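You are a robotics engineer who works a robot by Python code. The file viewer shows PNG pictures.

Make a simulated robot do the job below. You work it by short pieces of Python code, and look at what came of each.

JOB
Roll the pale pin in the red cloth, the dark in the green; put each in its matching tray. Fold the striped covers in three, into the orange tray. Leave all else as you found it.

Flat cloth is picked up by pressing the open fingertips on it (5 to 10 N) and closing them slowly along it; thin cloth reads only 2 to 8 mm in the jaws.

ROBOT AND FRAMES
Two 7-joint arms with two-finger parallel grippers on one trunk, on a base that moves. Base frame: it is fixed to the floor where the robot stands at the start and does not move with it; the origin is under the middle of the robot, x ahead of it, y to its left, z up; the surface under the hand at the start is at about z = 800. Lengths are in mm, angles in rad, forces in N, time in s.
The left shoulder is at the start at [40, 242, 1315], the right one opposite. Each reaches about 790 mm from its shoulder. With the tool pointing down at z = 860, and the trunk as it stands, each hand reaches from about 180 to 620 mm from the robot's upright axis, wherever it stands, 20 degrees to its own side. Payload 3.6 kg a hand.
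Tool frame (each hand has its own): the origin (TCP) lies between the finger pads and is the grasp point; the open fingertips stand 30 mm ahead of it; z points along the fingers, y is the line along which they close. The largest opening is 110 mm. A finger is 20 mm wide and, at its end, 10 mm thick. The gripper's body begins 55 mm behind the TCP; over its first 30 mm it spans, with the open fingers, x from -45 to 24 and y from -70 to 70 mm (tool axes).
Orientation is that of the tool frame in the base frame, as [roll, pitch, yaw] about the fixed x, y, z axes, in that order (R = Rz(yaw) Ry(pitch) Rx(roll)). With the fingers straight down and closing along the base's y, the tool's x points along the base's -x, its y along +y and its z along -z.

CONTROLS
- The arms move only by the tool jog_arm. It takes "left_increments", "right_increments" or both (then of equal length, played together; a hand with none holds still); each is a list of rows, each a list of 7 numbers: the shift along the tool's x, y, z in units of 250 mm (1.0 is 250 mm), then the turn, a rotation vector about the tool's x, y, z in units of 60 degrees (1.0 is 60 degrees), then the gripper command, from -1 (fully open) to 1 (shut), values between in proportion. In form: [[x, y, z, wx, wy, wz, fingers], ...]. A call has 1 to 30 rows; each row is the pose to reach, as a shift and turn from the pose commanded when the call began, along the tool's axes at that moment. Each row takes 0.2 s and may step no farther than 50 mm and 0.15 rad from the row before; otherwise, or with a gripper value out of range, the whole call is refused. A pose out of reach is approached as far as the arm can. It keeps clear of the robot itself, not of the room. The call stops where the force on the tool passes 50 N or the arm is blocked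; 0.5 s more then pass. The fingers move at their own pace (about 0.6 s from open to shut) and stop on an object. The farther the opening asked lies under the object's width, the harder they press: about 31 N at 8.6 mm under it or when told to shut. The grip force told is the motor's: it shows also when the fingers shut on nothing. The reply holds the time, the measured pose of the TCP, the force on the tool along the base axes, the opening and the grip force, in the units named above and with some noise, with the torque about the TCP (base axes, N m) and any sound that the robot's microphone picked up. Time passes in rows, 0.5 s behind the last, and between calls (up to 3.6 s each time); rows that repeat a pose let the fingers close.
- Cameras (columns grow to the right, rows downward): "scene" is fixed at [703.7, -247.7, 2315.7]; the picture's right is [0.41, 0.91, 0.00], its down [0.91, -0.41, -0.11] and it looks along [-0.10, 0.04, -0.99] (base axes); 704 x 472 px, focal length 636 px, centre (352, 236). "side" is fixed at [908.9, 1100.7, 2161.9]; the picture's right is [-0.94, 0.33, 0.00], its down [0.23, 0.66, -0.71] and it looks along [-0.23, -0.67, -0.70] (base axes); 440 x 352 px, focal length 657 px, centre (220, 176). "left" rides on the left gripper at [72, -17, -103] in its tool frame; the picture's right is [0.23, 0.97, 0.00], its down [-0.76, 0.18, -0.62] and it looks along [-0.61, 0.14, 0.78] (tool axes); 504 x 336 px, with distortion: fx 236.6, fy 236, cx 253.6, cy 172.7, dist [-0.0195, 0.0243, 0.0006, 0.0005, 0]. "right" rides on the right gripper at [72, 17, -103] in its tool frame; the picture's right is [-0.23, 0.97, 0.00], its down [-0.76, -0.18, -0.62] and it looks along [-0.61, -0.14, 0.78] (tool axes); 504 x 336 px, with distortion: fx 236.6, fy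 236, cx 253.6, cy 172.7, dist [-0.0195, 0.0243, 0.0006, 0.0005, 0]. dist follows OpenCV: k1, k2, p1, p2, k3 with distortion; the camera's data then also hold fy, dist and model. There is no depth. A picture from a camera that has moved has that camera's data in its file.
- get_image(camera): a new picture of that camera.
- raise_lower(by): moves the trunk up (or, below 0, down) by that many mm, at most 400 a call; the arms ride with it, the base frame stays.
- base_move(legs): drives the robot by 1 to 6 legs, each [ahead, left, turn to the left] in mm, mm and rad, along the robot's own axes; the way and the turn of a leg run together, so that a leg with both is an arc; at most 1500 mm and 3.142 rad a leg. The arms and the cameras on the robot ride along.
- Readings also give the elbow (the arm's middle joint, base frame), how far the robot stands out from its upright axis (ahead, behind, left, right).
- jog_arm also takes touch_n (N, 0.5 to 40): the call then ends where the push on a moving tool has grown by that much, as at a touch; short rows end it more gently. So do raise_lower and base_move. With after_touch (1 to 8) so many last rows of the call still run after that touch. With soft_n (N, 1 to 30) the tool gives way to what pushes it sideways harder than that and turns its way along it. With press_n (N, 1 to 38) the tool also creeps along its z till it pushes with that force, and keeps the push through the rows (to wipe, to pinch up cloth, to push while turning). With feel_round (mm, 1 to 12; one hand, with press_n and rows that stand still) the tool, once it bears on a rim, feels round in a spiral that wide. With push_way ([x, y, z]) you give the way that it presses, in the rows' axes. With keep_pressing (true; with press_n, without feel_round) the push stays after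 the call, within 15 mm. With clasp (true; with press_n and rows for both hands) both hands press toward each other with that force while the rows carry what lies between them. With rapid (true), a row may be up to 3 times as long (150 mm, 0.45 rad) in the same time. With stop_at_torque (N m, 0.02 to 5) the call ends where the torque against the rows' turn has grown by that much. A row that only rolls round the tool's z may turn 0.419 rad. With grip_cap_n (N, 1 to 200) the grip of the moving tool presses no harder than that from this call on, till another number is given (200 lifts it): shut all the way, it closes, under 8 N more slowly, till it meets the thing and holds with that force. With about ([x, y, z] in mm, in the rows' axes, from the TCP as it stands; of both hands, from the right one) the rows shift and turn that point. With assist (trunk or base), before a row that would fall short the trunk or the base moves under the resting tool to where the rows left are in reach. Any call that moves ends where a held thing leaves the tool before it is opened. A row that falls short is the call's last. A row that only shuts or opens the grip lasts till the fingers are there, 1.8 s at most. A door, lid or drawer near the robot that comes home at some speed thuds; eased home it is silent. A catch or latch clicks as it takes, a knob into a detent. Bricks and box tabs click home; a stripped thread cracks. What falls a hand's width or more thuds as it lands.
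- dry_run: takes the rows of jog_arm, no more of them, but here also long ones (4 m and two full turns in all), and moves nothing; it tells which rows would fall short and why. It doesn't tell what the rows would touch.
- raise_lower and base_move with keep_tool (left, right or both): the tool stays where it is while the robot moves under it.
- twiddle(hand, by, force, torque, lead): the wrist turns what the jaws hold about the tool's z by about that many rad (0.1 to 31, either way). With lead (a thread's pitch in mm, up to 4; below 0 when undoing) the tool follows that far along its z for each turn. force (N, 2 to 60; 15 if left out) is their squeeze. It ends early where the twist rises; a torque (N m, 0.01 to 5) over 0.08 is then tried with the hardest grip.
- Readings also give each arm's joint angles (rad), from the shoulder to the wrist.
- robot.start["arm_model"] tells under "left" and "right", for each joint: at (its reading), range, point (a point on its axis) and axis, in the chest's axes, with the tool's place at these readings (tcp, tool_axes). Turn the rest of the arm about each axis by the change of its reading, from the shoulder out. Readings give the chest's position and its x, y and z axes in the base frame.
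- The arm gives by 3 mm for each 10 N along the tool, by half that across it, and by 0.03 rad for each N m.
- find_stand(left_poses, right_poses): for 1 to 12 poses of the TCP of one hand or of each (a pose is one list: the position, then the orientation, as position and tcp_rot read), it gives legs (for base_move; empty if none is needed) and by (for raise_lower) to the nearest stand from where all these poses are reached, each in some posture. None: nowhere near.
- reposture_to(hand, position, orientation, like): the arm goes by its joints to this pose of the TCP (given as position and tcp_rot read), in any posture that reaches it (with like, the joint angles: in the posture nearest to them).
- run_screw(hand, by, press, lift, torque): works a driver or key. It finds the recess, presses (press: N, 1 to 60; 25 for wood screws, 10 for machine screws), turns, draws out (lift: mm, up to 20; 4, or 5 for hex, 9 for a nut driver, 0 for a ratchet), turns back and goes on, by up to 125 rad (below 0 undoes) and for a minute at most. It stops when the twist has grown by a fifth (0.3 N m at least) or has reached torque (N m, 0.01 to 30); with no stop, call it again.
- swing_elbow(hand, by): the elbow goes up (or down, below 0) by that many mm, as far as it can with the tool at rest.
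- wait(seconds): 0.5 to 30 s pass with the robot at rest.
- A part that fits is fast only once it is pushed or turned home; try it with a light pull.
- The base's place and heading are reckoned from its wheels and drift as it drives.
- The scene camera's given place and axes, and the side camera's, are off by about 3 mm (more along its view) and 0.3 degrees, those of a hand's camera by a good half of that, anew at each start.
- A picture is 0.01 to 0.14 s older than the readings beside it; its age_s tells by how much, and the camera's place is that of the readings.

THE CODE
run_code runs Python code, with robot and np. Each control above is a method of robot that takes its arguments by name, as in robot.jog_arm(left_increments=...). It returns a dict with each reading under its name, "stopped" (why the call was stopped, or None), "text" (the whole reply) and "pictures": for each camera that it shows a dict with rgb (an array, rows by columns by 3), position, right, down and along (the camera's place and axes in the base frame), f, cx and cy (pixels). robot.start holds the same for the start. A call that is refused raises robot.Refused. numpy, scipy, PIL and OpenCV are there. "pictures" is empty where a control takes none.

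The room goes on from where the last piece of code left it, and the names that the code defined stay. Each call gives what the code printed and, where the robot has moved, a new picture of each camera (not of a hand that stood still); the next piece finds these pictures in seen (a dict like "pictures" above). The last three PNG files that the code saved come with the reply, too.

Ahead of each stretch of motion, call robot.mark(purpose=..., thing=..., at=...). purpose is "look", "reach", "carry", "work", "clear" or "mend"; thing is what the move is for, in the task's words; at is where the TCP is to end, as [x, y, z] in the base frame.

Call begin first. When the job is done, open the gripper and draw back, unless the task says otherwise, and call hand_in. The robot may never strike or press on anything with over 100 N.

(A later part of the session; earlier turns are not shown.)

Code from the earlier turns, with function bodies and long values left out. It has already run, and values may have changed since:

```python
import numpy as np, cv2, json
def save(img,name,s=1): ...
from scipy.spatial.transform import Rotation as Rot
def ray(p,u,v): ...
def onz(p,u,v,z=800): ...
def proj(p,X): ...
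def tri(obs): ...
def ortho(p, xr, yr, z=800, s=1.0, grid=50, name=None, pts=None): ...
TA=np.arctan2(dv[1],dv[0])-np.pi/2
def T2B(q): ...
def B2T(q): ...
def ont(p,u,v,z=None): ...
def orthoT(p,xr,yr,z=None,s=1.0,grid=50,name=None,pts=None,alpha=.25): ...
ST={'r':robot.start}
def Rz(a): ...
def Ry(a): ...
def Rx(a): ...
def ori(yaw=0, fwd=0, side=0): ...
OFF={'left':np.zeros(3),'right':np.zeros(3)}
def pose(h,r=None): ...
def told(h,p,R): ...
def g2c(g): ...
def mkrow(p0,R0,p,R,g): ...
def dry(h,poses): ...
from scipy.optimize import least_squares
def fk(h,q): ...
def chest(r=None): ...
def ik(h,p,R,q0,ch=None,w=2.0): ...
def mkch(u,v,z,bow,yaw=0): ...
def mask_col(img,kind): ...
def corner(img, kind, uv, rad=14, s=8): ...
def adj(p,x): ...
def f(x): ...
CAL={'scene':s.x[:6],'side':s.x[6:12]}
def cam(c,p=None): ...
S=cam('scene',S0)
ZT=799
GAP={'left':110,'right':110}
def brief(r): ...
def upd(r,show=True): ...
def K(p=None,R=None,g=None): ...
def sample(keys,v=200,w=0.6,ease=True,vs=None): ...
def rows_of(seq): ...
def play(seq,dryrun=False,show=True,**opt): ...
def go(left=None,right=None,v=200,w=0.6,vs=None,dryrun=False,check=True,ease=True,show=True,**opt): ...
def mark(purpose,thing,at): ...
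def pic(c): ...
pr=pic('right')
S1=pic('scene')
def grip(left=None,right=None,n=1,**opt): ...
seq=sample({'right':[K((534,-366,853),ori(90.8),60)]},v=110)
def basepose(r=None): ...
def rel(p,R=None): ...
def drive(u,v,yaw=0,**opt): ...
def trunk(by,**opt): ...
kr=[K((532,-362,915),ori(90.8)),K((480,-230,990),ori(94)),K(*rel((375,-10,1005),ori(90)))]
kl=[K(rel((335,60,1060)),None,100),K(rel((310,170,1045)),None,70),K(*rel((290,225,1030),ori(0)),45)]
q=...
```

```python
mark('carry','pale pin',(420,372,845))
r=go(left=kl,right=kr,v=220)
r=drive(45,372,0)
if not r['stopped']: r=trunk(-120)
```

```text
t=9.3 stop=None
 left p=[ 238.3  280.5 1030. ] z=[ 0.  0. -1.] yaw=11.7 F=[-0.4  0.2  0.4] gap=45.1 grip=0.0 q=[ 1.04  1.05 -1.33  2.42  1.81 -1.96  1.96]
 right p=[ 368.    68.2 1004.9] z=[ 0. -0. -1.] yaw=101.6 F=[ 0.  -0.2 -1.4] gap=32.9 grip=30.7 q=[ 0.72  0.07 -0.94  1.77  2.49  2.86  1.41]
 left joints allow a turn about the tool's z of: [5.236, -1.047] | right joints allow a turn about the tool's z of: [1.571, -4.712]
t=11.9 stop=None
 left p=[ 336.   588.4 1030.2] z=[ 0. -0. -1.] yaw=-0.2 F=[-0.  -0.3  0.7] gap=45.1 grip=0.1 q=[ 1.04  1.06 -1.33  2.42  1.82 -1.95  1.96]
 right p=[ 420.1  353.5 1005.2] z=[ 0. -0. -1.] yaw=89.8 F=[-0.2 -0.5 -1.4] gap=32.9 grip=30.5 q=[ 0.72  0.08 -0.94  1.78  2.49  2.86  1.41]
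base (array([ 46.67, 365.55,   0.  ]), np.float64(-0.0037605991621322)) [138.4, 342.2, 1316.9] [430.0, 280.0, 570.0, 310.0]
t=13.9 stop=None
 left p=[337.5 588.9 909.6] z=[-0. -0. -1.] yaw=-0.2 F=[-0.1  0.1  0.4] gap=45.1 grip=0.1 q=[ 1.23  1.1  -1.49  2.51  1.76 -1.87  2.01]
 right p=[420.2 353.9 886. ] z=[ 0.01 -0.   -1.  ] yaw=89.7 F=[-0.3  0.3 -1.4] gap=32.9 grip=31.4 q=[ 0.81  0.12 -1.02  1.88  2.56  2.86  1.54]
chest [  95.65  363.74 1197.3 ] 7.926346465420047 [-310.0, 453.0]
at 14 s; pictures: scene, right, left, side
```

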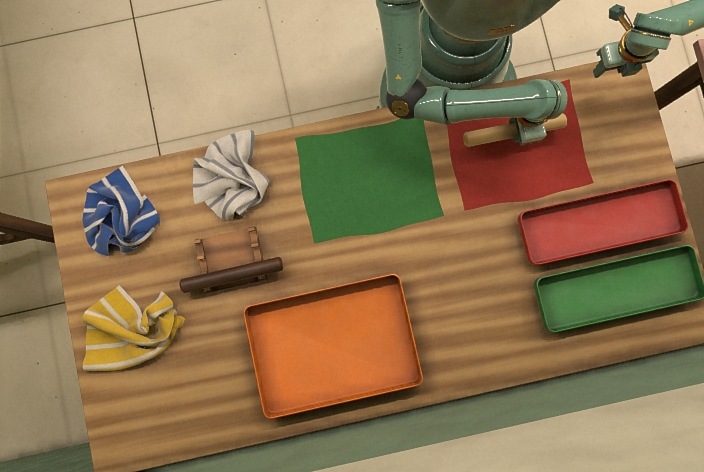

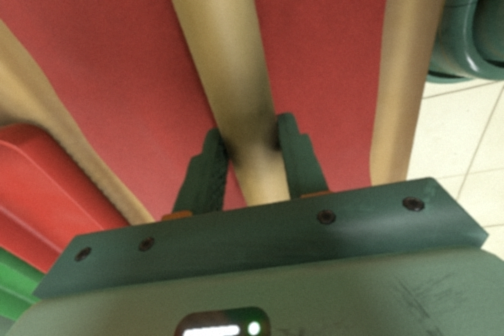

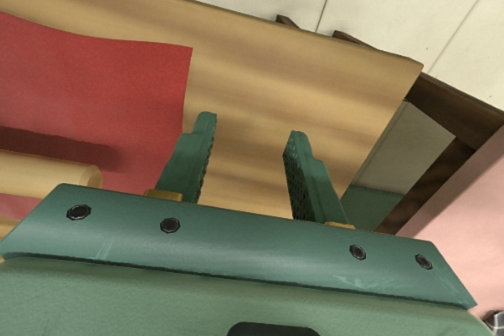

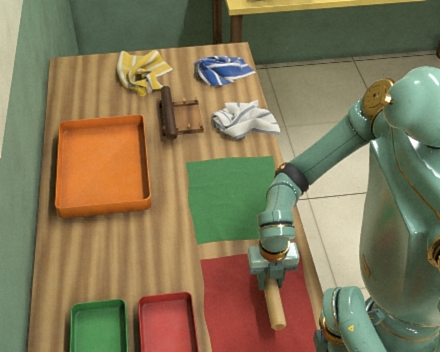

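```python
pl=pic('left');pr=pic('right');S2=pic('scene');D2=pic('side')
q=corner(pl['rgb'],'red',(192,47));print('rnl by left',ont(pl,*q),'scene',ont(S,568.86,79.85))
a=orthoT(pl,(260,620),(160,740),s=1.6,grid=20);b=orthoT(pr,(260,620),(160,740),s=1.6,grid=20);c=orthoT(S,(260,620),(160,740),s=1.6,grid=20);d=orthoT(S2,(260,620),(160,740),z=863,s=1.6,grid=20)
save(np.vstack([np.hstack([a,b]),np.hstack([c,d])]),'a.png')
```

```text
rnl by left [314.81 531.72 799.  ] scene [315.19 530.64 799.  ]
at 14 s; pictures: a.png
```

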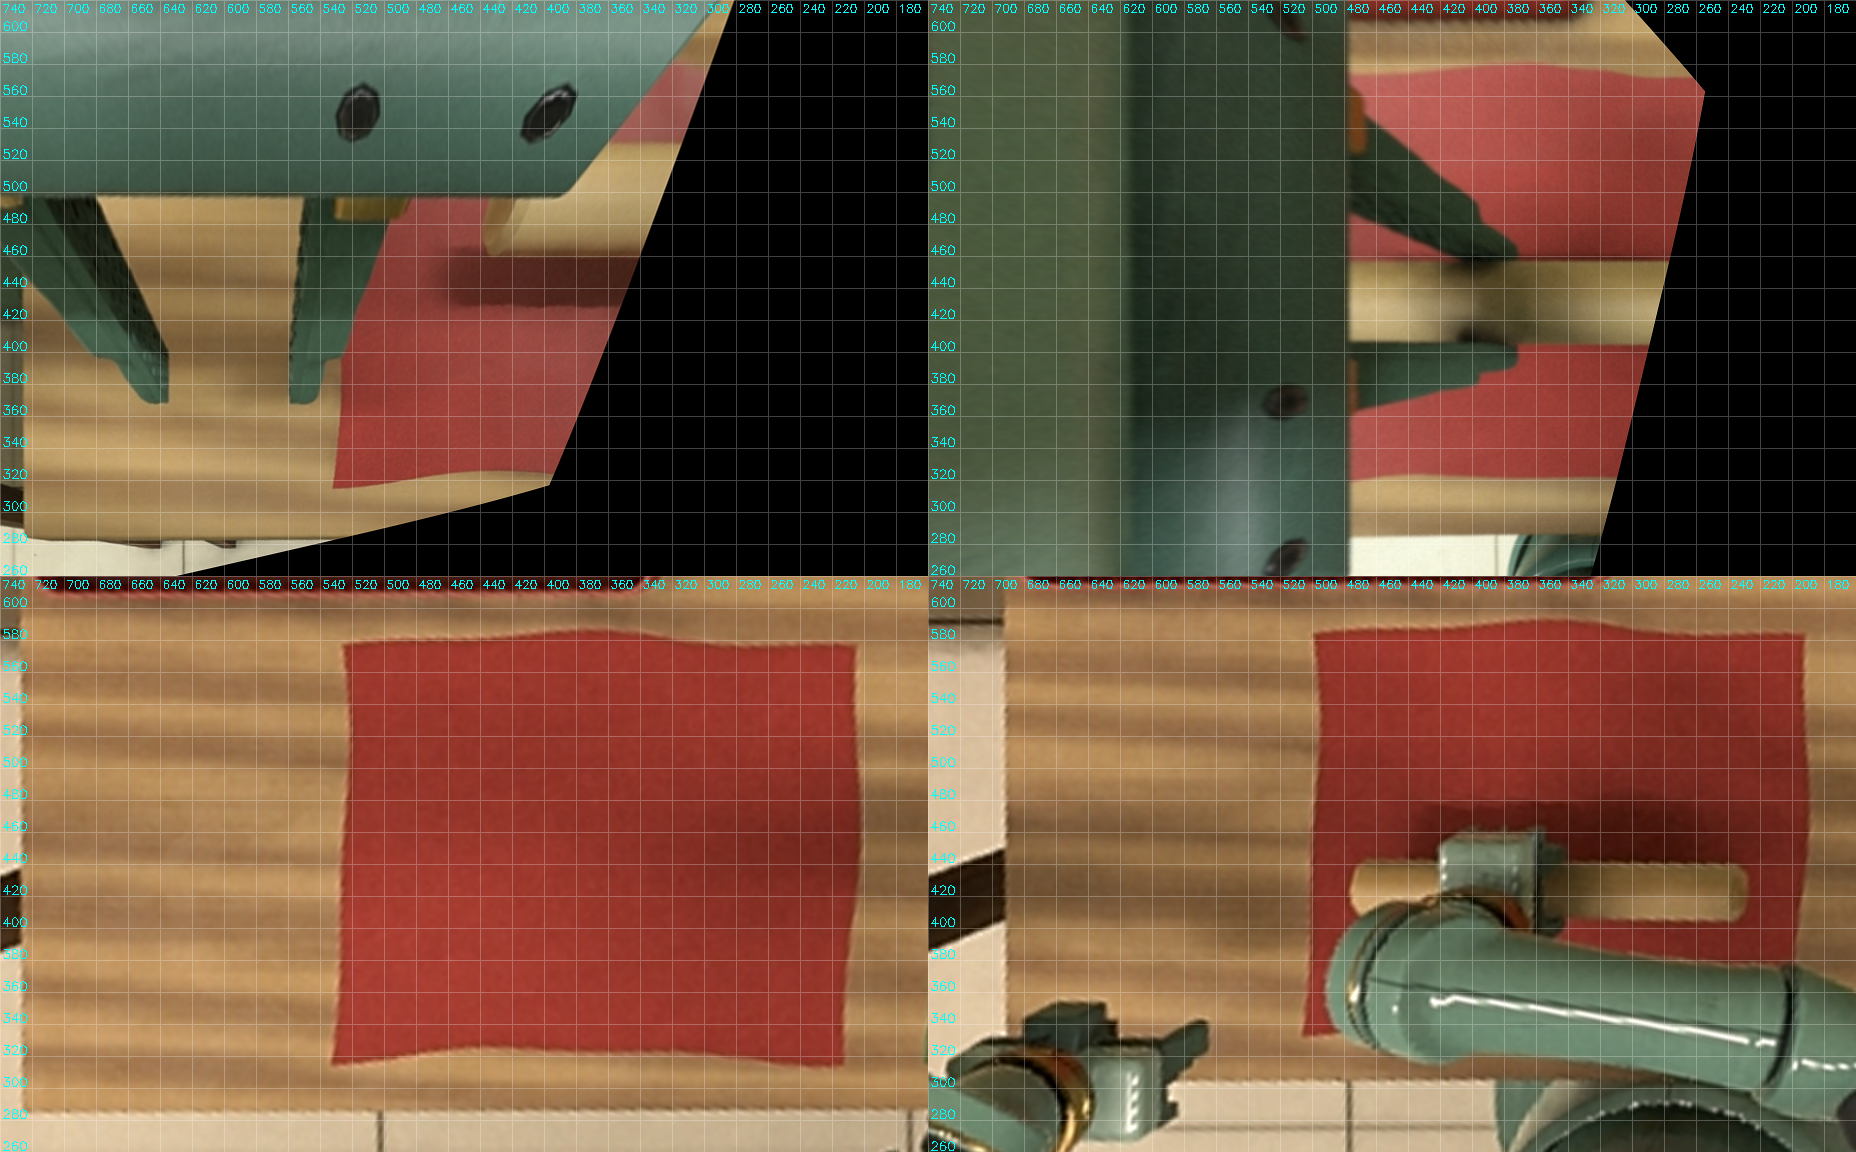

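```python
OFF['right']=np.array([-3.,0,0])
r=go(right=[K((424,367,868),ori(90)),K((424,369.5,848),ori(90))],v=110,show=False)
r=go(right=[K((424,369.5,832),ori(90))],v=20,touch_n=3,ease=False)
```

```text
t=16.2 stop=stopped in row 4 (right hand): the force on the tool changed by as much as was asked; the commanded pose now lies on the row's line, as far along as the tool got
 left p=[337.8 588.9 908.6] z=[-0.01 -0.   -1.  ] yaw=-0.2 F=[-0.2  0.4  0.3] gap=45.1 grip=0.2 q=[ 1.23  1.1  -1.49  2.51  1.76 -1.87  2.01]
 right p=[424.6 369.7 837.7] z=[ 0.  0. -1.] yaw=90.1 F=[ 0.2 -0.3 -0.3] gap=32.9 grip=31.0 q=[ 0.65  0.03 -0.95  1.76  2.48  2.68  1.52]
 right joints allow a turn about the tool's z of: [1.745, -4.887] | stopped in row 4 (right hand): the force on the tool changed by as much as was asked; the commanded pose now lies on the row's line, as far along as the tool got
at 16 s; pictures: scene, right, side
```

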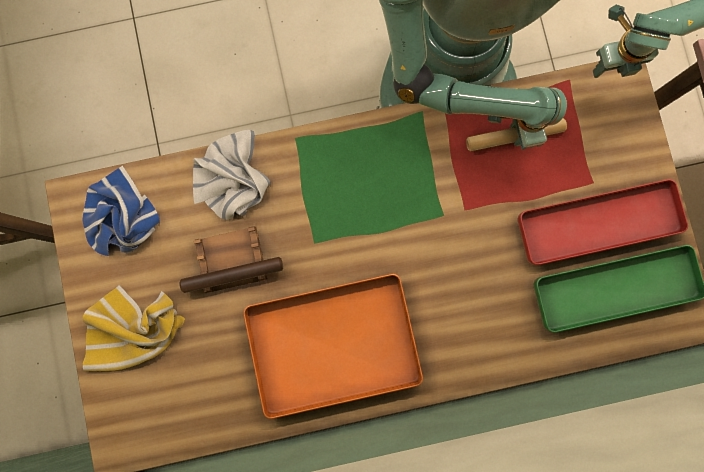

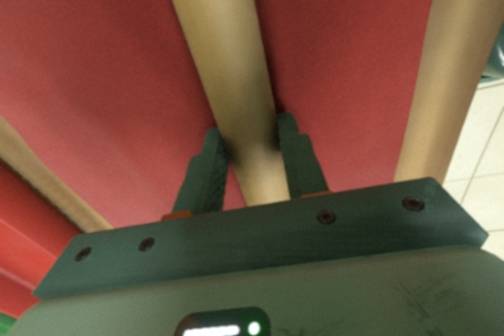

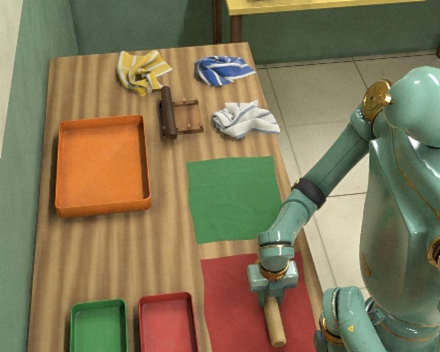

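```python
def drykeys(left=None,right=None):
    keys={h:k for h,k in(('left',left),('right',right)) if k is not None}
    seq={}
    for h,ks in keys.items():
        p,R=pose(h);L=[]
        for a,b,c in ks:
            p=p if a is None else np.asarray(a,float);R=R if b is None else b;L.append((p,R,40 if c is None else c))
        seq[h]=L
    t=robot.dry_run(**rows_of(seq))['text'];print(t)
for y in(0,180):
    kr=[K((424,369,890)),K((370,310,885),ori((90+y)/2)),K((325,274,845),ori(y)),K((325,274,829)),K((390,274,890),ori(y,-15)),K((460,274,855),ori(y,-30)),K((420,274,870),ori(y)),K((600,274,865))]
    kl=[K((335,560,900)),K((332,510,880)),K((330,465,845),ori(0)),K((330,465,829)),K((390,465,890),ori(0,-15)),K((460,465,855),ori(0,-30)),K((420,465,870),ori(0)),K((600,465,865))]
    drykeys(kl,kr)
drykeys(left=[K((560,369,900),ori(-90)),K((560,369,840)),K((560,369,910)),K((675,517,900)),K((675,517,845))])
drykeys(left=[K((560,369,900),ori(90)),K((560,369,840)),K((560,369,910)),K((675,517,900)),K((675,517,845))])
```

```text
right hand would fall short: row 3, 5, 6, 7 (row 3: joint 6, 7 at its end (1 is at the shoulder); short by 12.0 mm and 0.14 rad; another posture of the arm reaches the last pose; with assist the robot looks for a place from which the rows are in reach)
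right hand would fall short: row 5, 6, 7 (row 5: joint 5, 6 at its end (1 is at the shoulder); short by 20.0 mm and 0.052 rad; another posture of the arm reaches the last pose; with assist the robot looks for a place from which the rows are in reach)
left hand would fall short: row 1, 2, 3, 4 (row 1: the arm would meet the other arm; short by 103.0 mm and 0.506 rad; another posture of the arm reaches the last pose; with assist the robot looks for a place from which the rows are in reach)
left hand would fall short: row 1, 2, 3, 4 (row 1: the arm would meet the other arm; short by 174.0 mm and 0.873 rad; another posture of the arm reaches the last pose; with assist the robot looks for a place from which the rows are in reach)
at 16 s; pictures: scene, side
```

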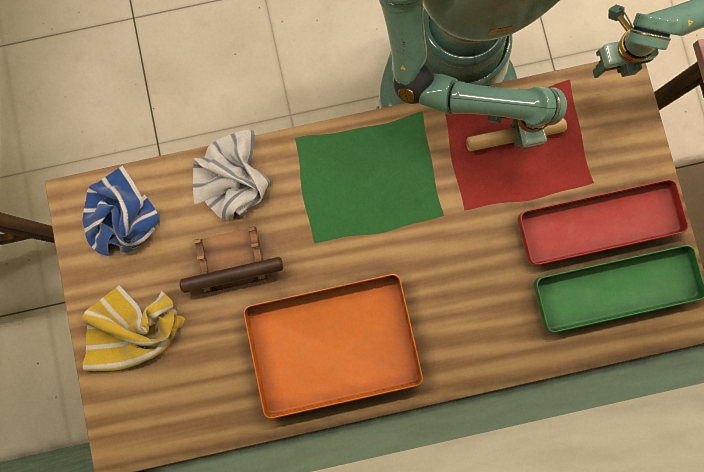

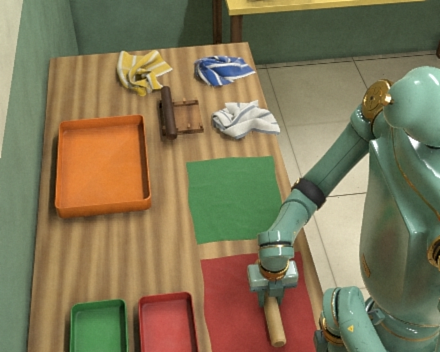

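```python
def elbow(h,q,ch=None):
    c,C=ch or chest();return c+C@fk(h,q)[2][3]
def ike(h,p,R,q0,ez,ch=None):
    c,C=ch or chest();pc=C.T@(np.asarray(p,float)-c);Rc=C.T@R
    def f(q):
        a,b,pts=fk(h,q);return np.r_[a-pc,200*Rot.from_matrix(b@Rc.T).as_rotvec(),0.1*((c+C@pts[3])[2]-ez),0.3*(q-q0)]
    s=least_squares(f,q0,max_nfev=60);return s.x,np.linalg.norm(s.fun[:6])
qr=np.array(ST['r']['right_joint angles']);ql=np.array(ST['r']['left_joint angles'])
print(elbow('right',qr),elbow('left',ql))
for ez in(1060,1120,1170):
  print('ez',ez)
  q=qr
  for p,R in[((424,369,838),ori(90)),((370,310,885),ori(45)),((325,274,845),ori(0)),((390,274,890),ori(0,-15)),((460,274,855),ori(0,-30)),((420,274,870),ori(0)),((600,274,865),ori(0))]:
    q,e=ike('right',p,R,q,ez);print(p,q,round(e,1),elbow('right',q))
```

```text
[282.22 135.37 930.35] [ 267.73  869.06 1118.53]
ez 1060
(424, 369, 838) [ 1.27  0.22 -1.63  1.75  3.69  1.82  2.56] 0.0 [ 394.81   82.82 1059.81]
(370, 310, 885) [ 1.23  0.42 -1.54  2.14  3.57  2.05  3.36] 0.0 [ 379.02   21.11 1059.99]
(325, 274, 845) [ 1.23  0.53 -1.74  2.28  3.54  1.87  4.34] 0.0 [ 364.    -11.7  1059.94]
(390, 274, 890) [ 1.2   0.51 -1.4   1.98  3.82  2.1   3.86] 0.0 [ 367.05   -5.96 1060.03]
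(460, 274, 855) [ 1.23  0.35 -1.42  1.39  3.97  2.16  3.44] 0.0 [ 386.21   42.43 1060.01]
(420, 274, 870) [ 1.21  0.52 -1.47  2.03  3.6   1.98  3.96] 0.0 [ 364.87  -10.12 1059.98]
(600, 274, 865) [ 1.22  0.25 -1.21  1.21  3.55  1.96  3.36] 0.0 [ 393.14   71.67 1060.05]
ez 1120
(424, 369, 838) [ 1.49  0.17 -1.88  1.75  3.99  1.51  2.78] 0.0 [ 417.78   94.59 1119.79]
(370, 310, 885) [ 1.48  0.4  -1.77  2.14  3.83  1.74  3.6 ] 0.0 [ 403.55   26.08 1120.  ]
(325, 274, 845) [ 1.49  0.46 -2.    2.28  3.74  1.57  4.6 ] 0.0 [ 396.36    6.69 1119.95]
(390, 274, 890) [ 1.46  0.51 -1.69  1.98  4.13  1.76  4.06] 0.0 [ 390.18   -7.42 1120.02]
(460, 274, 855) [ 1.48  0.34 -1.81  1.39  4.45  1.8   3.59] 0.0 [ 409.18   45.09 1119.98]
(420, 274, 870) [ 1.46  0.51 -1.76  2.03  3.87  1.67  4.2 ] 0.0 [ 390.11   -7.54 1120.  ]
(600, 274, 865) [ 1.47  0.28 -1.65  1.21  4.06  1.62  3.6 ] 0.0 [ 413.23   62.71 1120.01]
ez 1170
(424, 369, 838) [ 1.67  0.09 -2.08  1.75  4.22  1.26  2.92] 0.0 [ 427.09  116.7  1169.75]
(370, 310, 885) [ 1.66  0.35 -1.96  2.14  4.01  1.5   3.77] 0.0 [ 416.36   40.59 1170.  ]
(325, 274, 845) [ 1.68  0.36 -2.19  2.28  3.88  1.33  4.8 ] 0.0 [ 414.54   34.14 1169.95]
(390, 274, 890) [ 1.66  0.47 -1.92  1.98  4.35  1.5   4.16] 0.0 [ 403.79    3.45 1170.01]
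(460, 274, 855) [ 1.68  0.26 -2.12  1.39  4.82  1.54  3.61] 0.0 [ 422.01   65.57 1169.95]
(420, 274, 870) [ 1.66  0.46 -1.99  2.03  4.06  1.42  4.36] 0.0 [ 405.11    6.73 1170.01]
(600, 274, 865) [ 1.67  0.23 -2.    1.21  4.46  1.35  3.71] 0.0 [ 423.66   75.42 1169.97]
at 16 s; pictures: none, as the robot has not moved
```

```python
rng=np.random.default_rng(0)
def sols(h,p,R,ez,ch=None,n=30):
    out=[]
    for i in range(n):
        q0=np.r_[1.2,.4,-1.5,1.9,rng.uniform(-3,3,3)]
        q,e=ike(h,p,R,q0,ez,ch);q,e=ike(h,p,R,q,ez,ch);q=(q+np.pi)%(2*np.pi)-np.pi
        if e<1 and not any(np.abs(q-o).max()<.2 for o in out): out.append(q)
    return out
for h,v in(('right',274),('left',465)):
    for y in(0,90,180,-90): print(h,y,sols(h,(330,v,845),ori(y),1060,n=8))
```

```text
right 0 [array([ 1.23,  0.53, -1.73,  2.27,  1.59, -1.87,  2.37]), array([ 1.23,  0.53, -1.73,  2.27, -2.74,  1.87, -1.96]), array([-1.91,  2.61,  1.41,  2.26, -2.74,  1.87, -1.96])]
right 90 [array([ 1.23,  0.53, -1.73,  2.27,  1.59, -1.87,  0.8 ]), array([ 0.02, -1.09, -2.94, -1.88,  2.66, -1.72, -1.42]), array([ 1.23,  0.53, -1.73,  2.27, -2.74,  1.87,  2.75])]
right 180 [array([ 1.23,  0.53, -1.73,  2.27, -2.74,  1.87,  1.18]), array([ 1.23,  0.53, -1.73,  2.27,  1.59, -1.87, -0.77]), array([ 1.2 ,  0.35,  1.42, -1.88,  0.48,  1.72,  1.08]), array([-0.38, -1.09, -0.16,  2.27,  1.55,  1.87, -1.14])]
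right -90 [array([ 2.76, -2.05,  2.98,  2.27, -0.4 , -1.87,  1.62]), array([ 1.23,  0.53, -1.73,  2.27,  1.59, -1.87, -2.35]), array([ 2.76, -2.05,  2.98,  2.27,  1.55,  1.87, -2.71]), array([ 1.23,  0.53, -1.73,  2.27, -2.74,  1.87, -0.39])]
left 0 [array([ 1.22,  0.58, -1.72,  2.29, -2.75,  1.87, -1.98]), array([ 1.22,  0.58, -1.72,  2.29,  1.58, -1.87,  2.35])]
left 90 [array([ 1.22,  0.58, -1.72,  2.29,  1.58, -1.87, -2.36]), array([ 1.22,  0.58, -1.72,  2.29, -2.75,  1.87, -0.41]), array([-0.34, -1.11, -0.09,  2.29, -0.39, -1.87,  1.57])]
left 180 [array([-0.34, -1.11, -0.09,  2.29, -0.39, -1.87, -3.14]), array([ 1.22,  0.58, -1.72,  2.29, -2.75,  1.87,  1.16]), array([ 1.22,  0.58, -1.72,  2.29,  1.58, -1.87, -0.79]), array([-0.34, -1.11, -0.09,  2.29,  1.56,  1.87, -1.18])]
left -90 [array([ 1.22,  0.58, -1.72,  2.29, -2.75,  1.87,  2.73]), array([ 1.22,  0.58, -1.72,  2.29,  1.58, -1.87,  0.78])]
at 16 s; pictures: none, as the robot has not moved
```

```python
mark('clear','pale pin',(400,250,920))
p,R=pose('right')
seq={'right':[(p,R,34),(p,R,44),(p+[0,0,2],R,56)]}
GAP['right']=56
seq['right']+=sample({'right':[K(p+[0,0,45]),K((412,310,915),ori(80)),K((400,245,920),ori(70),40)]},v=200)['right'][1:]
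r=play(seq)
qt,e=ike('right',(330,265,905),ori(0),np.array([1.23,0.53,-1.73,2.27,1.59,-1.87,2.37]),1110);print(qt,e)
mark('reach','red cloth',(325,274,829))
t=told('right',(330,265,905),ori(0))
try:
    r=robot.reposture_to(hand='right',position=t[:3],orientation=t[3:],like=list(qt));upd(r)
except robot.Refused as e: print('refused',e)
```

```text
t=19.1 stop=None
 left p=[337.9 588.9 908.5] z=[-0.01 -0.   -1.  ] yaw=-0.2 F=[-0.1  0.4  0.2] gap=45.1 grip=0.0 q=[ 1.23  1.1  -1.49  2.51  1.76 -1.87  2.01]
 right p=[398.4 245.2 919.9] z=[ 0. -0. -1.] yaw=69.8 F=[0.2 0.  0. ] gap=40.0 grip=0.1 q=[ 0.85  0.49 -0.97  2.23  2.83  2.87  1.97]
 right joints allow a turn about the tool's z of: [0.873, -4.887]
[ 1.42  0.56 -1.71  2.38  1.79 -1.89  2.45] 0.00019054918449436185
t=25.1 stop=None
 left p=[338.  589.  908.5] z=[-0.01 -0.   -1.  ] yaw=-0.2 F=[0.2 0.6 0. ] gap=45.1 grip=0.1 q=[ 1.22  1.1  -1.49  2.51  1.76 -1.87  2.01]
 right p=[330.  265.  905.1] z=[-0.  0. -1.] yaw=-0.0 F=[0.3 0.3 0.3] gap=40.0 grip=0.1 q=[ 1.45  0.55 -1.74  2.4   1.78 -1.84  2.45]
at 25 s; pictures: scene, right, side
```

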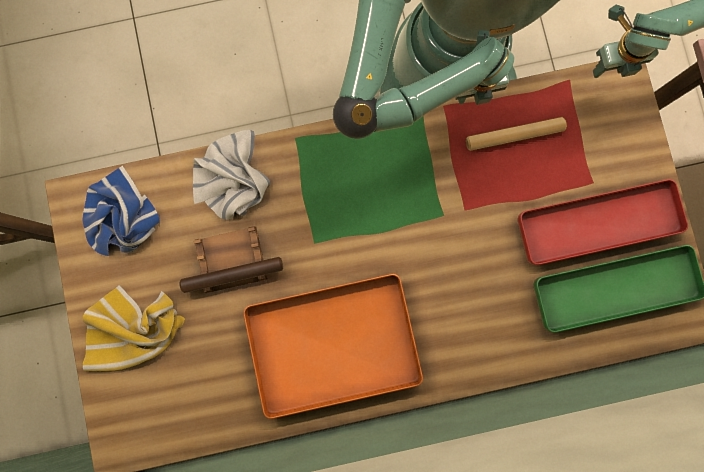

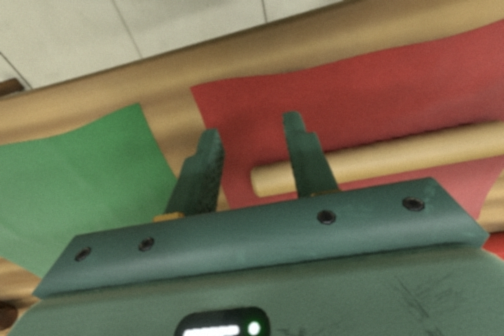

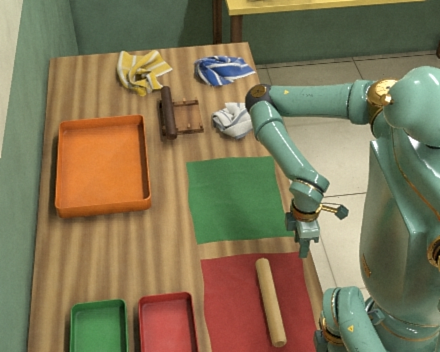

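```python
pr=pic('right');S2=pic('scene')
q=corner(pr['rgb'],'red',(191,87));print('rnr by right',ont(pr,*q),'scene',ont(S,442.87,106.35))
q=corner(pr['rgb'],'green',(139,102));print('gnl by right',ont(pr,*q),'scene',ont(S,422.33,111.57))
a=orthoT(pr,(260,620),(160,580),s=2.2,grid=20);d=orthoT(S2,(260,620),(160,580),z=817,s=2.2,grid=20)
save(np.hstack([a,d]),'a.png')
```

```text
rnr by right [312.71 211.91 799.  ] scene [314.37 212.8  799.  ]
gnl by right [315.36 160.5  799.  ] scene [316.44 160.7  799.  ]
at 25 s; pictures: a.png
```

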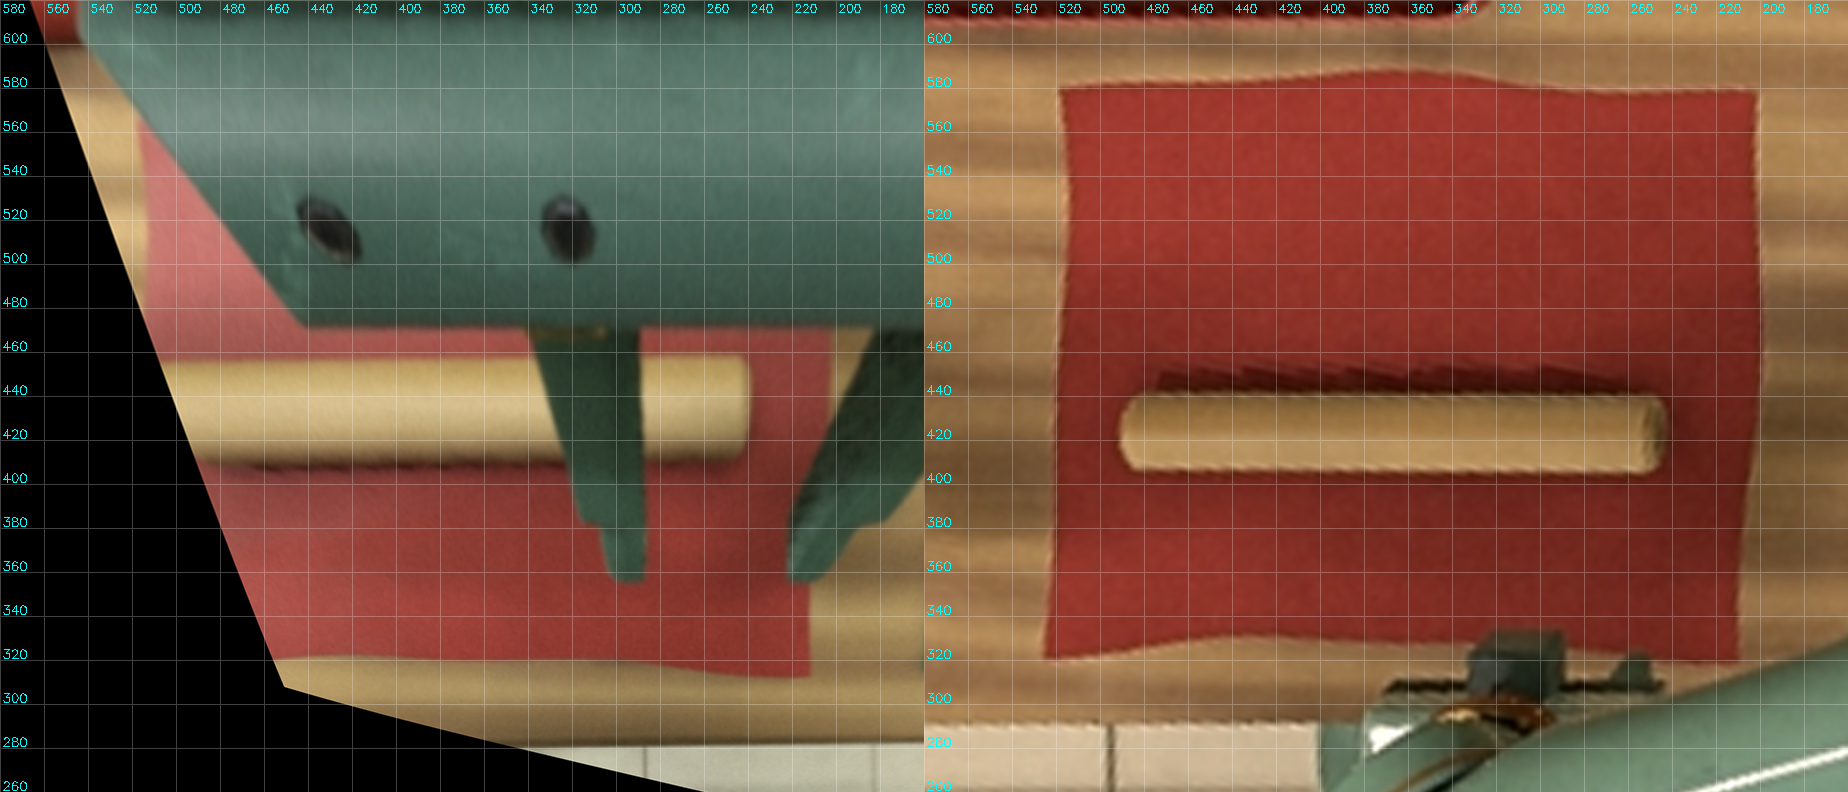

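```python
def hold(h,n,g=None):
    p,R=pose(h);return [(p,R,GAP[h] if g is None else g)]*n
def pinch(hands,shift=None,n0=5,F=7,step=5.5,**opt):
    """press on the cloth, then shut slowly; shift: {hand: vector} made while shutting"""
    seq={};g0=max(GAP[h] for h in hands);n=max(2,int(round((g0-9)/step)))
    for h in hands:
        p,R=pose(h);d=np.zeros(3) if shift is None else np.asarray(shift[h],float)
        L=[(p,R,GAP[h])]*n0
        for g in list(np.linspace(GAP[h],9,n+1)[1:])+[0]:
            L.append((p+d*min(1,(GAP[h]-g)/(GAP[h]-4)),R,g))
        L.append(L[-1]);seq[h]=L
    return play(seq,press_n=F,**opt)
r=go(left=[K((333,505,872),ori(0),40),K((330,472,838),ori(0),38)],right=[K((326,263,870),ori(0),38),K((324,262,838),ori(0),38)],v=150)
r=pinch(['left','right'],{'left':(0,-16,0),'right':(0,16,0)})
```

```text
t=26.8 stop=None
 left p=[329.4 471.8 838.3] z=[ 0. -0. -1.] yaw=-0.2 F=[-0.1  0.2  0.5] gap=38.9 grip=0.1 q=[ 1.12  0.61 -1.65  2.29  1.56 -1.93  2.32]
 right p=[324.2 261.4 837.7] z=[-0. -0. -1.] yaw=-0.0 F=[ 0.2 -0.2  0.4] gap=37.0 grip=0.1 q=[ 1.28  0.56 -1.82  2.3   1.53 -1.78  2.37]
 left joints allow a turn about the tool's z of: [5.236, -0.698] | right joints allow a turn about the tool's z of: [0.524, -5.411]
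t=29.3 stop=None
 left p=[330.  456.8 828.2] z=[ 0.  0. -1.] yaw=-0.0 F=[0.1 2.3 7.2] gap=2.2 grip=9.2 q=[ 1.1   0.56 -1.66  2.24  1.54 -1.93  2.33]
 right p=[324.  277.2 828.9] z=[ 0. -0. -1.] yaw=0.1 F=[ 0.3 -2.4  7.8] gap=7.0 grip=22.6 q=[ 1.26  0.5  -1.83  2.25  1.52 -1.78  2.38]
 left joints allow a turn about the tool's z of: [5.236, -0.698] | right joints allow a turn about the tool's z of: [0.524, -5.411]
at 29 s; pictures: scene, right, left, side
```

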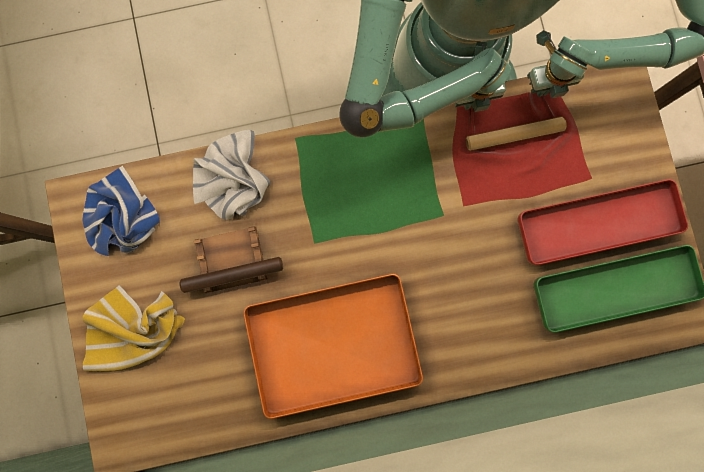

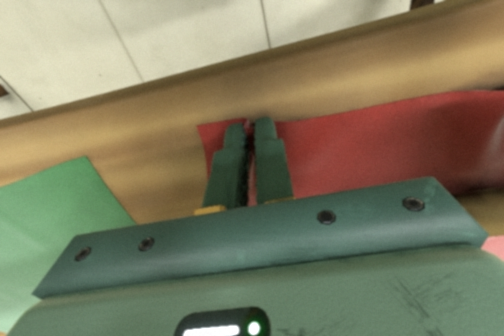

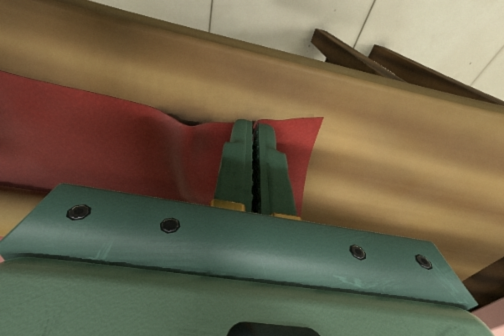

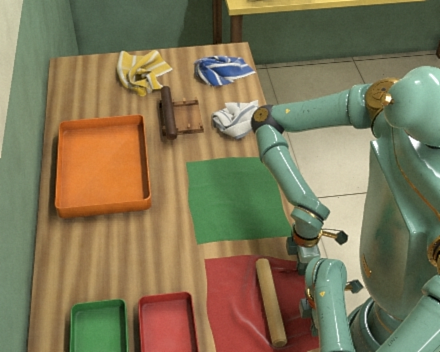

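```python
def crop(p,box,s): 
    x0,y0,x1,y1=box;return cv2.resize(p['rgb'][y0:y1,x0:x1],None,fx=s,fy=s,interpolation=cv2.INTER_CUBIC)
pl=pic('left');pr=pic('right');S2=pic('scene');D2=pic('side')
save(np.hstack([crop(pl,(130,70,370,230),3.6),crop(pr,(130,70,370,230),3.6)]),'a.png')
save(np.hstack([orthoT(S2,(260,620),(160,580),z=817,s=2.2,grid=20),crop(D2,(180,220,340,352),6)]),'b.png')
```

```text
at 29 s; pictures: a.png, b.png
```

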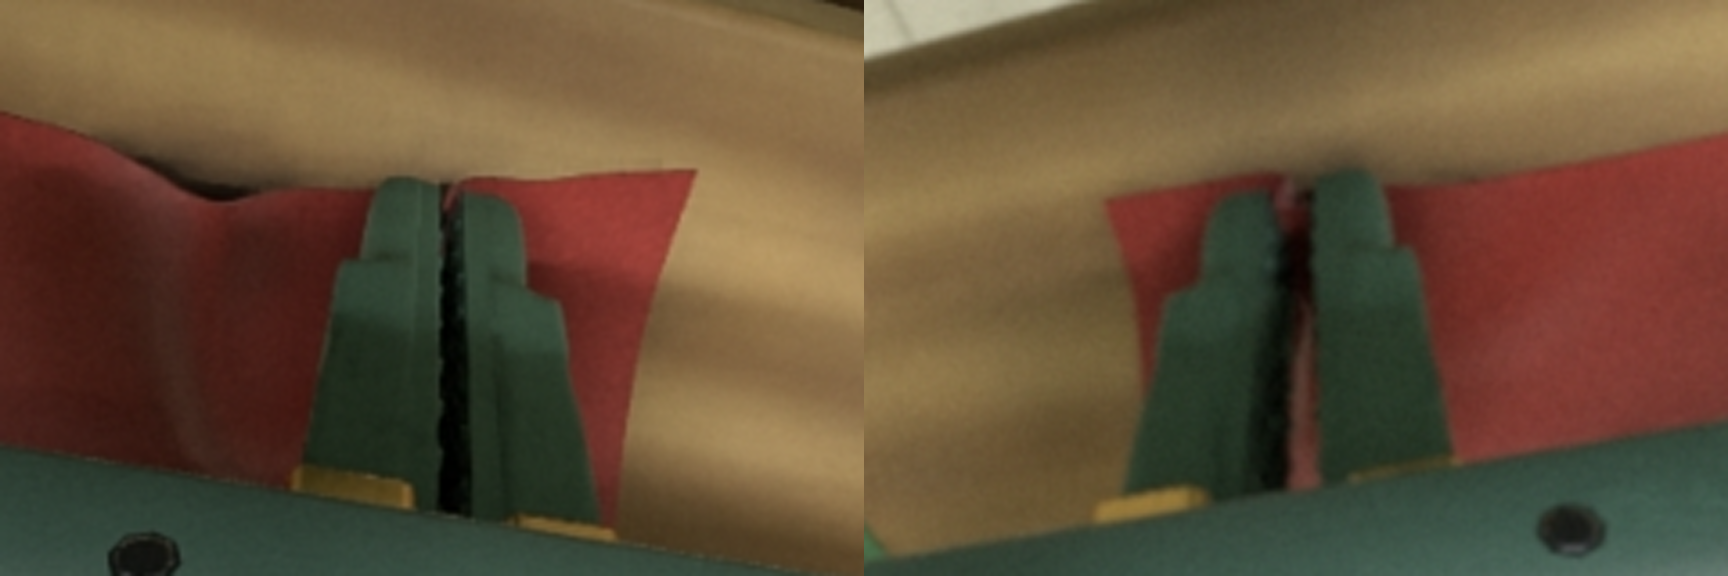

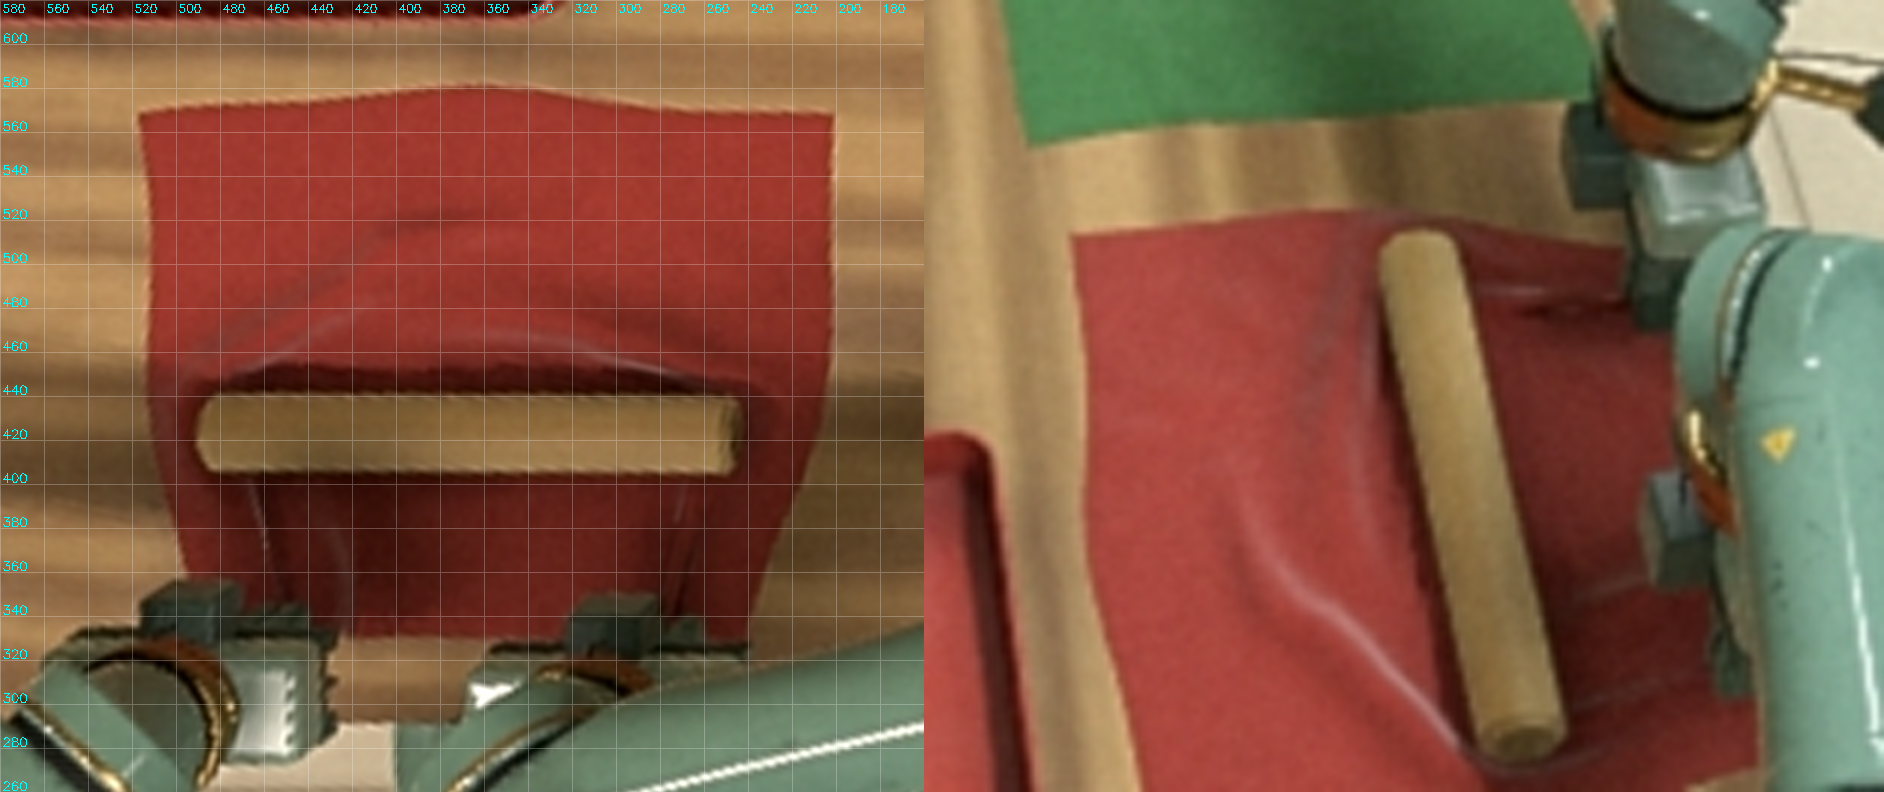

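```python
def tcpE(up,du,dz,v,tilt):
    R=ori(0,tilt);E=np.array([up+du,v,ZT+dz]);return K(E-30*R[:,2]+10*R[:,0],R)
arc=[(-80,14,0),(-64,40,-3),(-34,62,-10),(2,63,-19),(30,50,-27),(46,32,-30),(50,22,-30)]
def flapkeys(up,vl,vr,dl=0,dr=0):
    n=len(arc)
    return [tcpE(up,a+dl*(1-i/3 if i<3 else 0),b,vl,t) for i,(a,b,t) in enumerate(arc)],[tcpE(up,a+dr*(1-i/3 if i<3 else 0),b,vr,t) for i,(a,b,t) in enumerate(arc)]
kl,kr=flapkeys(424,461,276,0,-6)
mark('work','red cloth',kl[-1][0])
r=go(left=kl,right=kr,v=70,w=0.35)
pl=pic('left');pr=pic('right');S2=pic('scene');D2=pic('side')
save(np.hstack([crop(pl,(0,0,504,240),1.8),crop(pr,(0,0,504,240),1.8)]),'a.png')
save(np.hstack([orthoT(S2,(260,620),(160,580),z=817,s=2.2,grid=20),crop(D2,(180,220,340,352),6)]),'b.png')
```

```text
t=33.0 stop=None
 left p=[480.9 460.  851.2] z=[-0.5  -0.01 -0.87] yaw=-0.0 F=[ 1.4 -0.4  4.5] gap=2.2 grip=9.1 q=[ 1.29  0.34 -1.5   1.3   2.36 -2.1   1.68]
 right p=[480.7 276.6 849.8] z=[-0.5   0.   -0.87] yaw=0.0 F=[ 0.9 -0.2  1.3] gap=6.7 grip=22.2 q=[ 1.38  0.3  -1.65  1.29  2.4  -1.96  1.61]
 left joints allow a turn about the tool's z of: [5.061, -1.92] | right joints allow a turn about the tool's z of: [1.92, -5.061]
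at 33 s; pictures: scene, right, left, side, a.png, b.png
```

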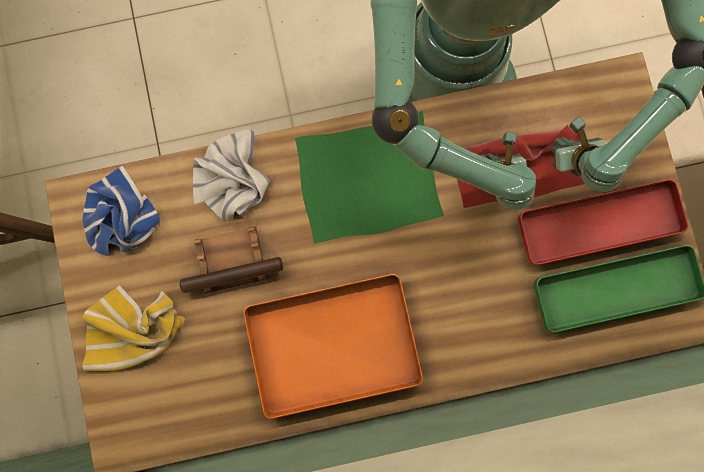

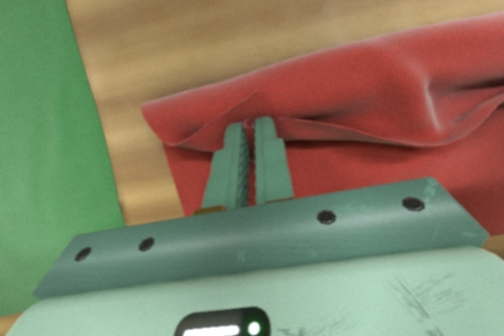

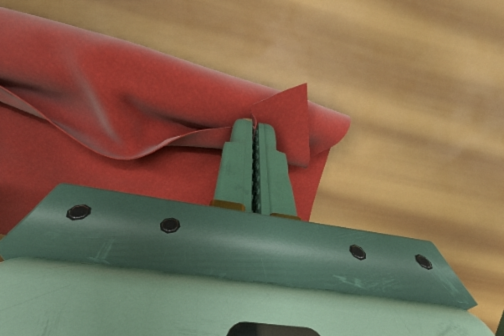

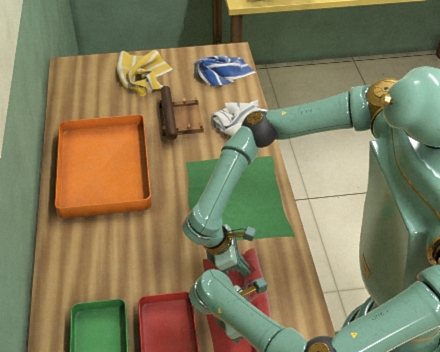

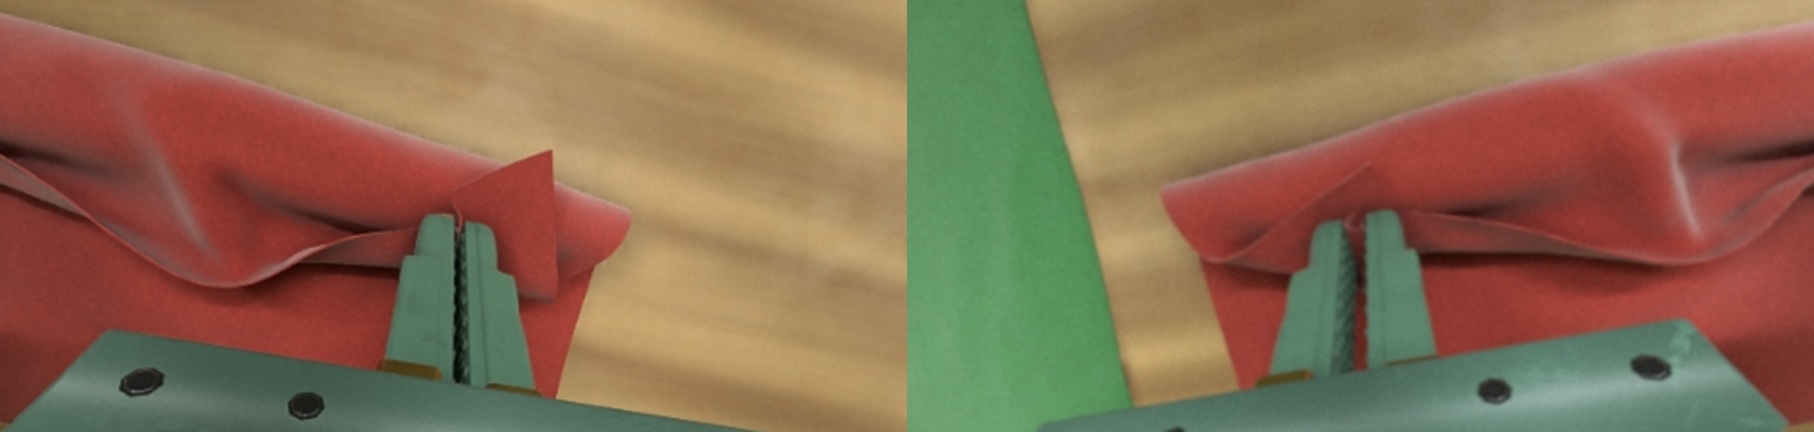

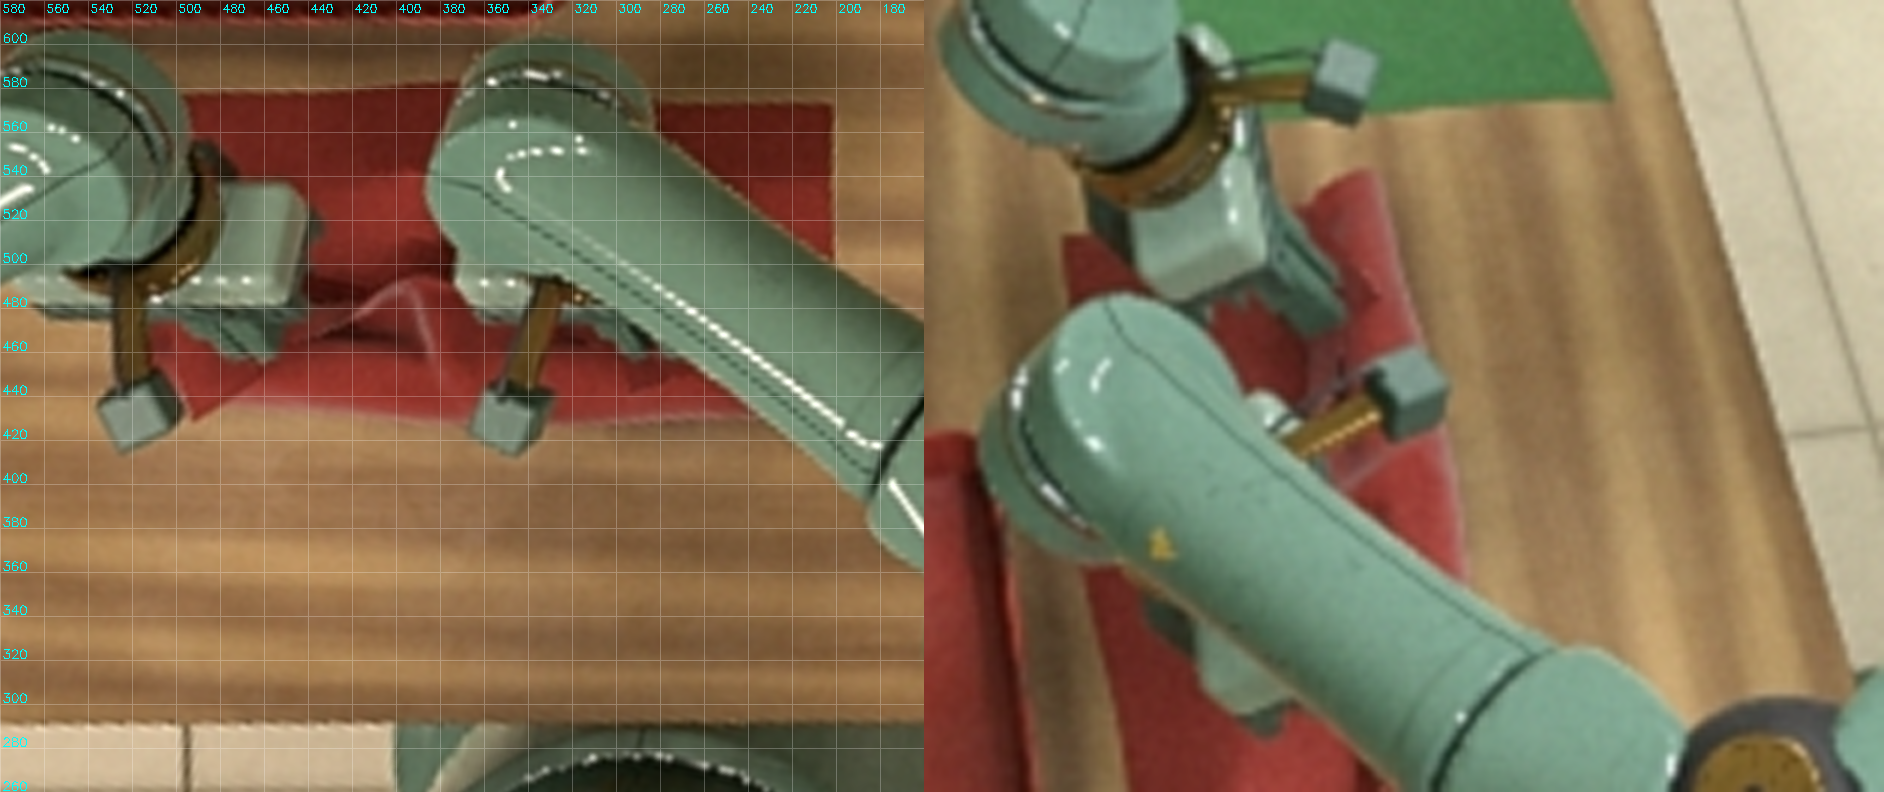

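```python
kl=[tcpE(424,62,21,461,-31),tcpE(424,72,14,461,-32)];kr=[tcpE(424,62,21,276,-31),tcpE(424,72,14,276,-32)]
r=go(left=kl,right=kr,v=35)
pl=pic('left');pr=pic('right');S2=pic('scene')
save(np.hstack([crop(pl,(0,0,504,240),1.8),crop(pr,(0,0,504,240),1.8)]),'a.png')
save(orthoT(S2,(360,620),(160,580),z=817,s=3,grid=20),'b.png')
```

```text
t=34.5 stop=None
 left p=[503.4 461.  842.4] z=[-0.53  0.   -0.85] yaw=-0.1 F=[ 0.1 -0.1  0.3] gap=2.2 grip=9.7 q=[ 1.3   0.26 -1.5   1.1   2.4  -2.15  1.6 ]
 right p=[503.7 275.7 843.1] z=[-0.54  0.   -0.84] yaw=-0.0 F=[ 0.  -0.1  0. ] gap=6.7 grip=22.6 q=[ 1.38  0.22 -1.65  1.08  2.46 -2.03  1.53]
 left joints allow a turn about the tool's z of: [5.061, -1.745] | right joints allow a turn about the tool's z of: [1.745, -5.061]
at 35 s; pictures: scene, right, left, side, a.png, b.png
```

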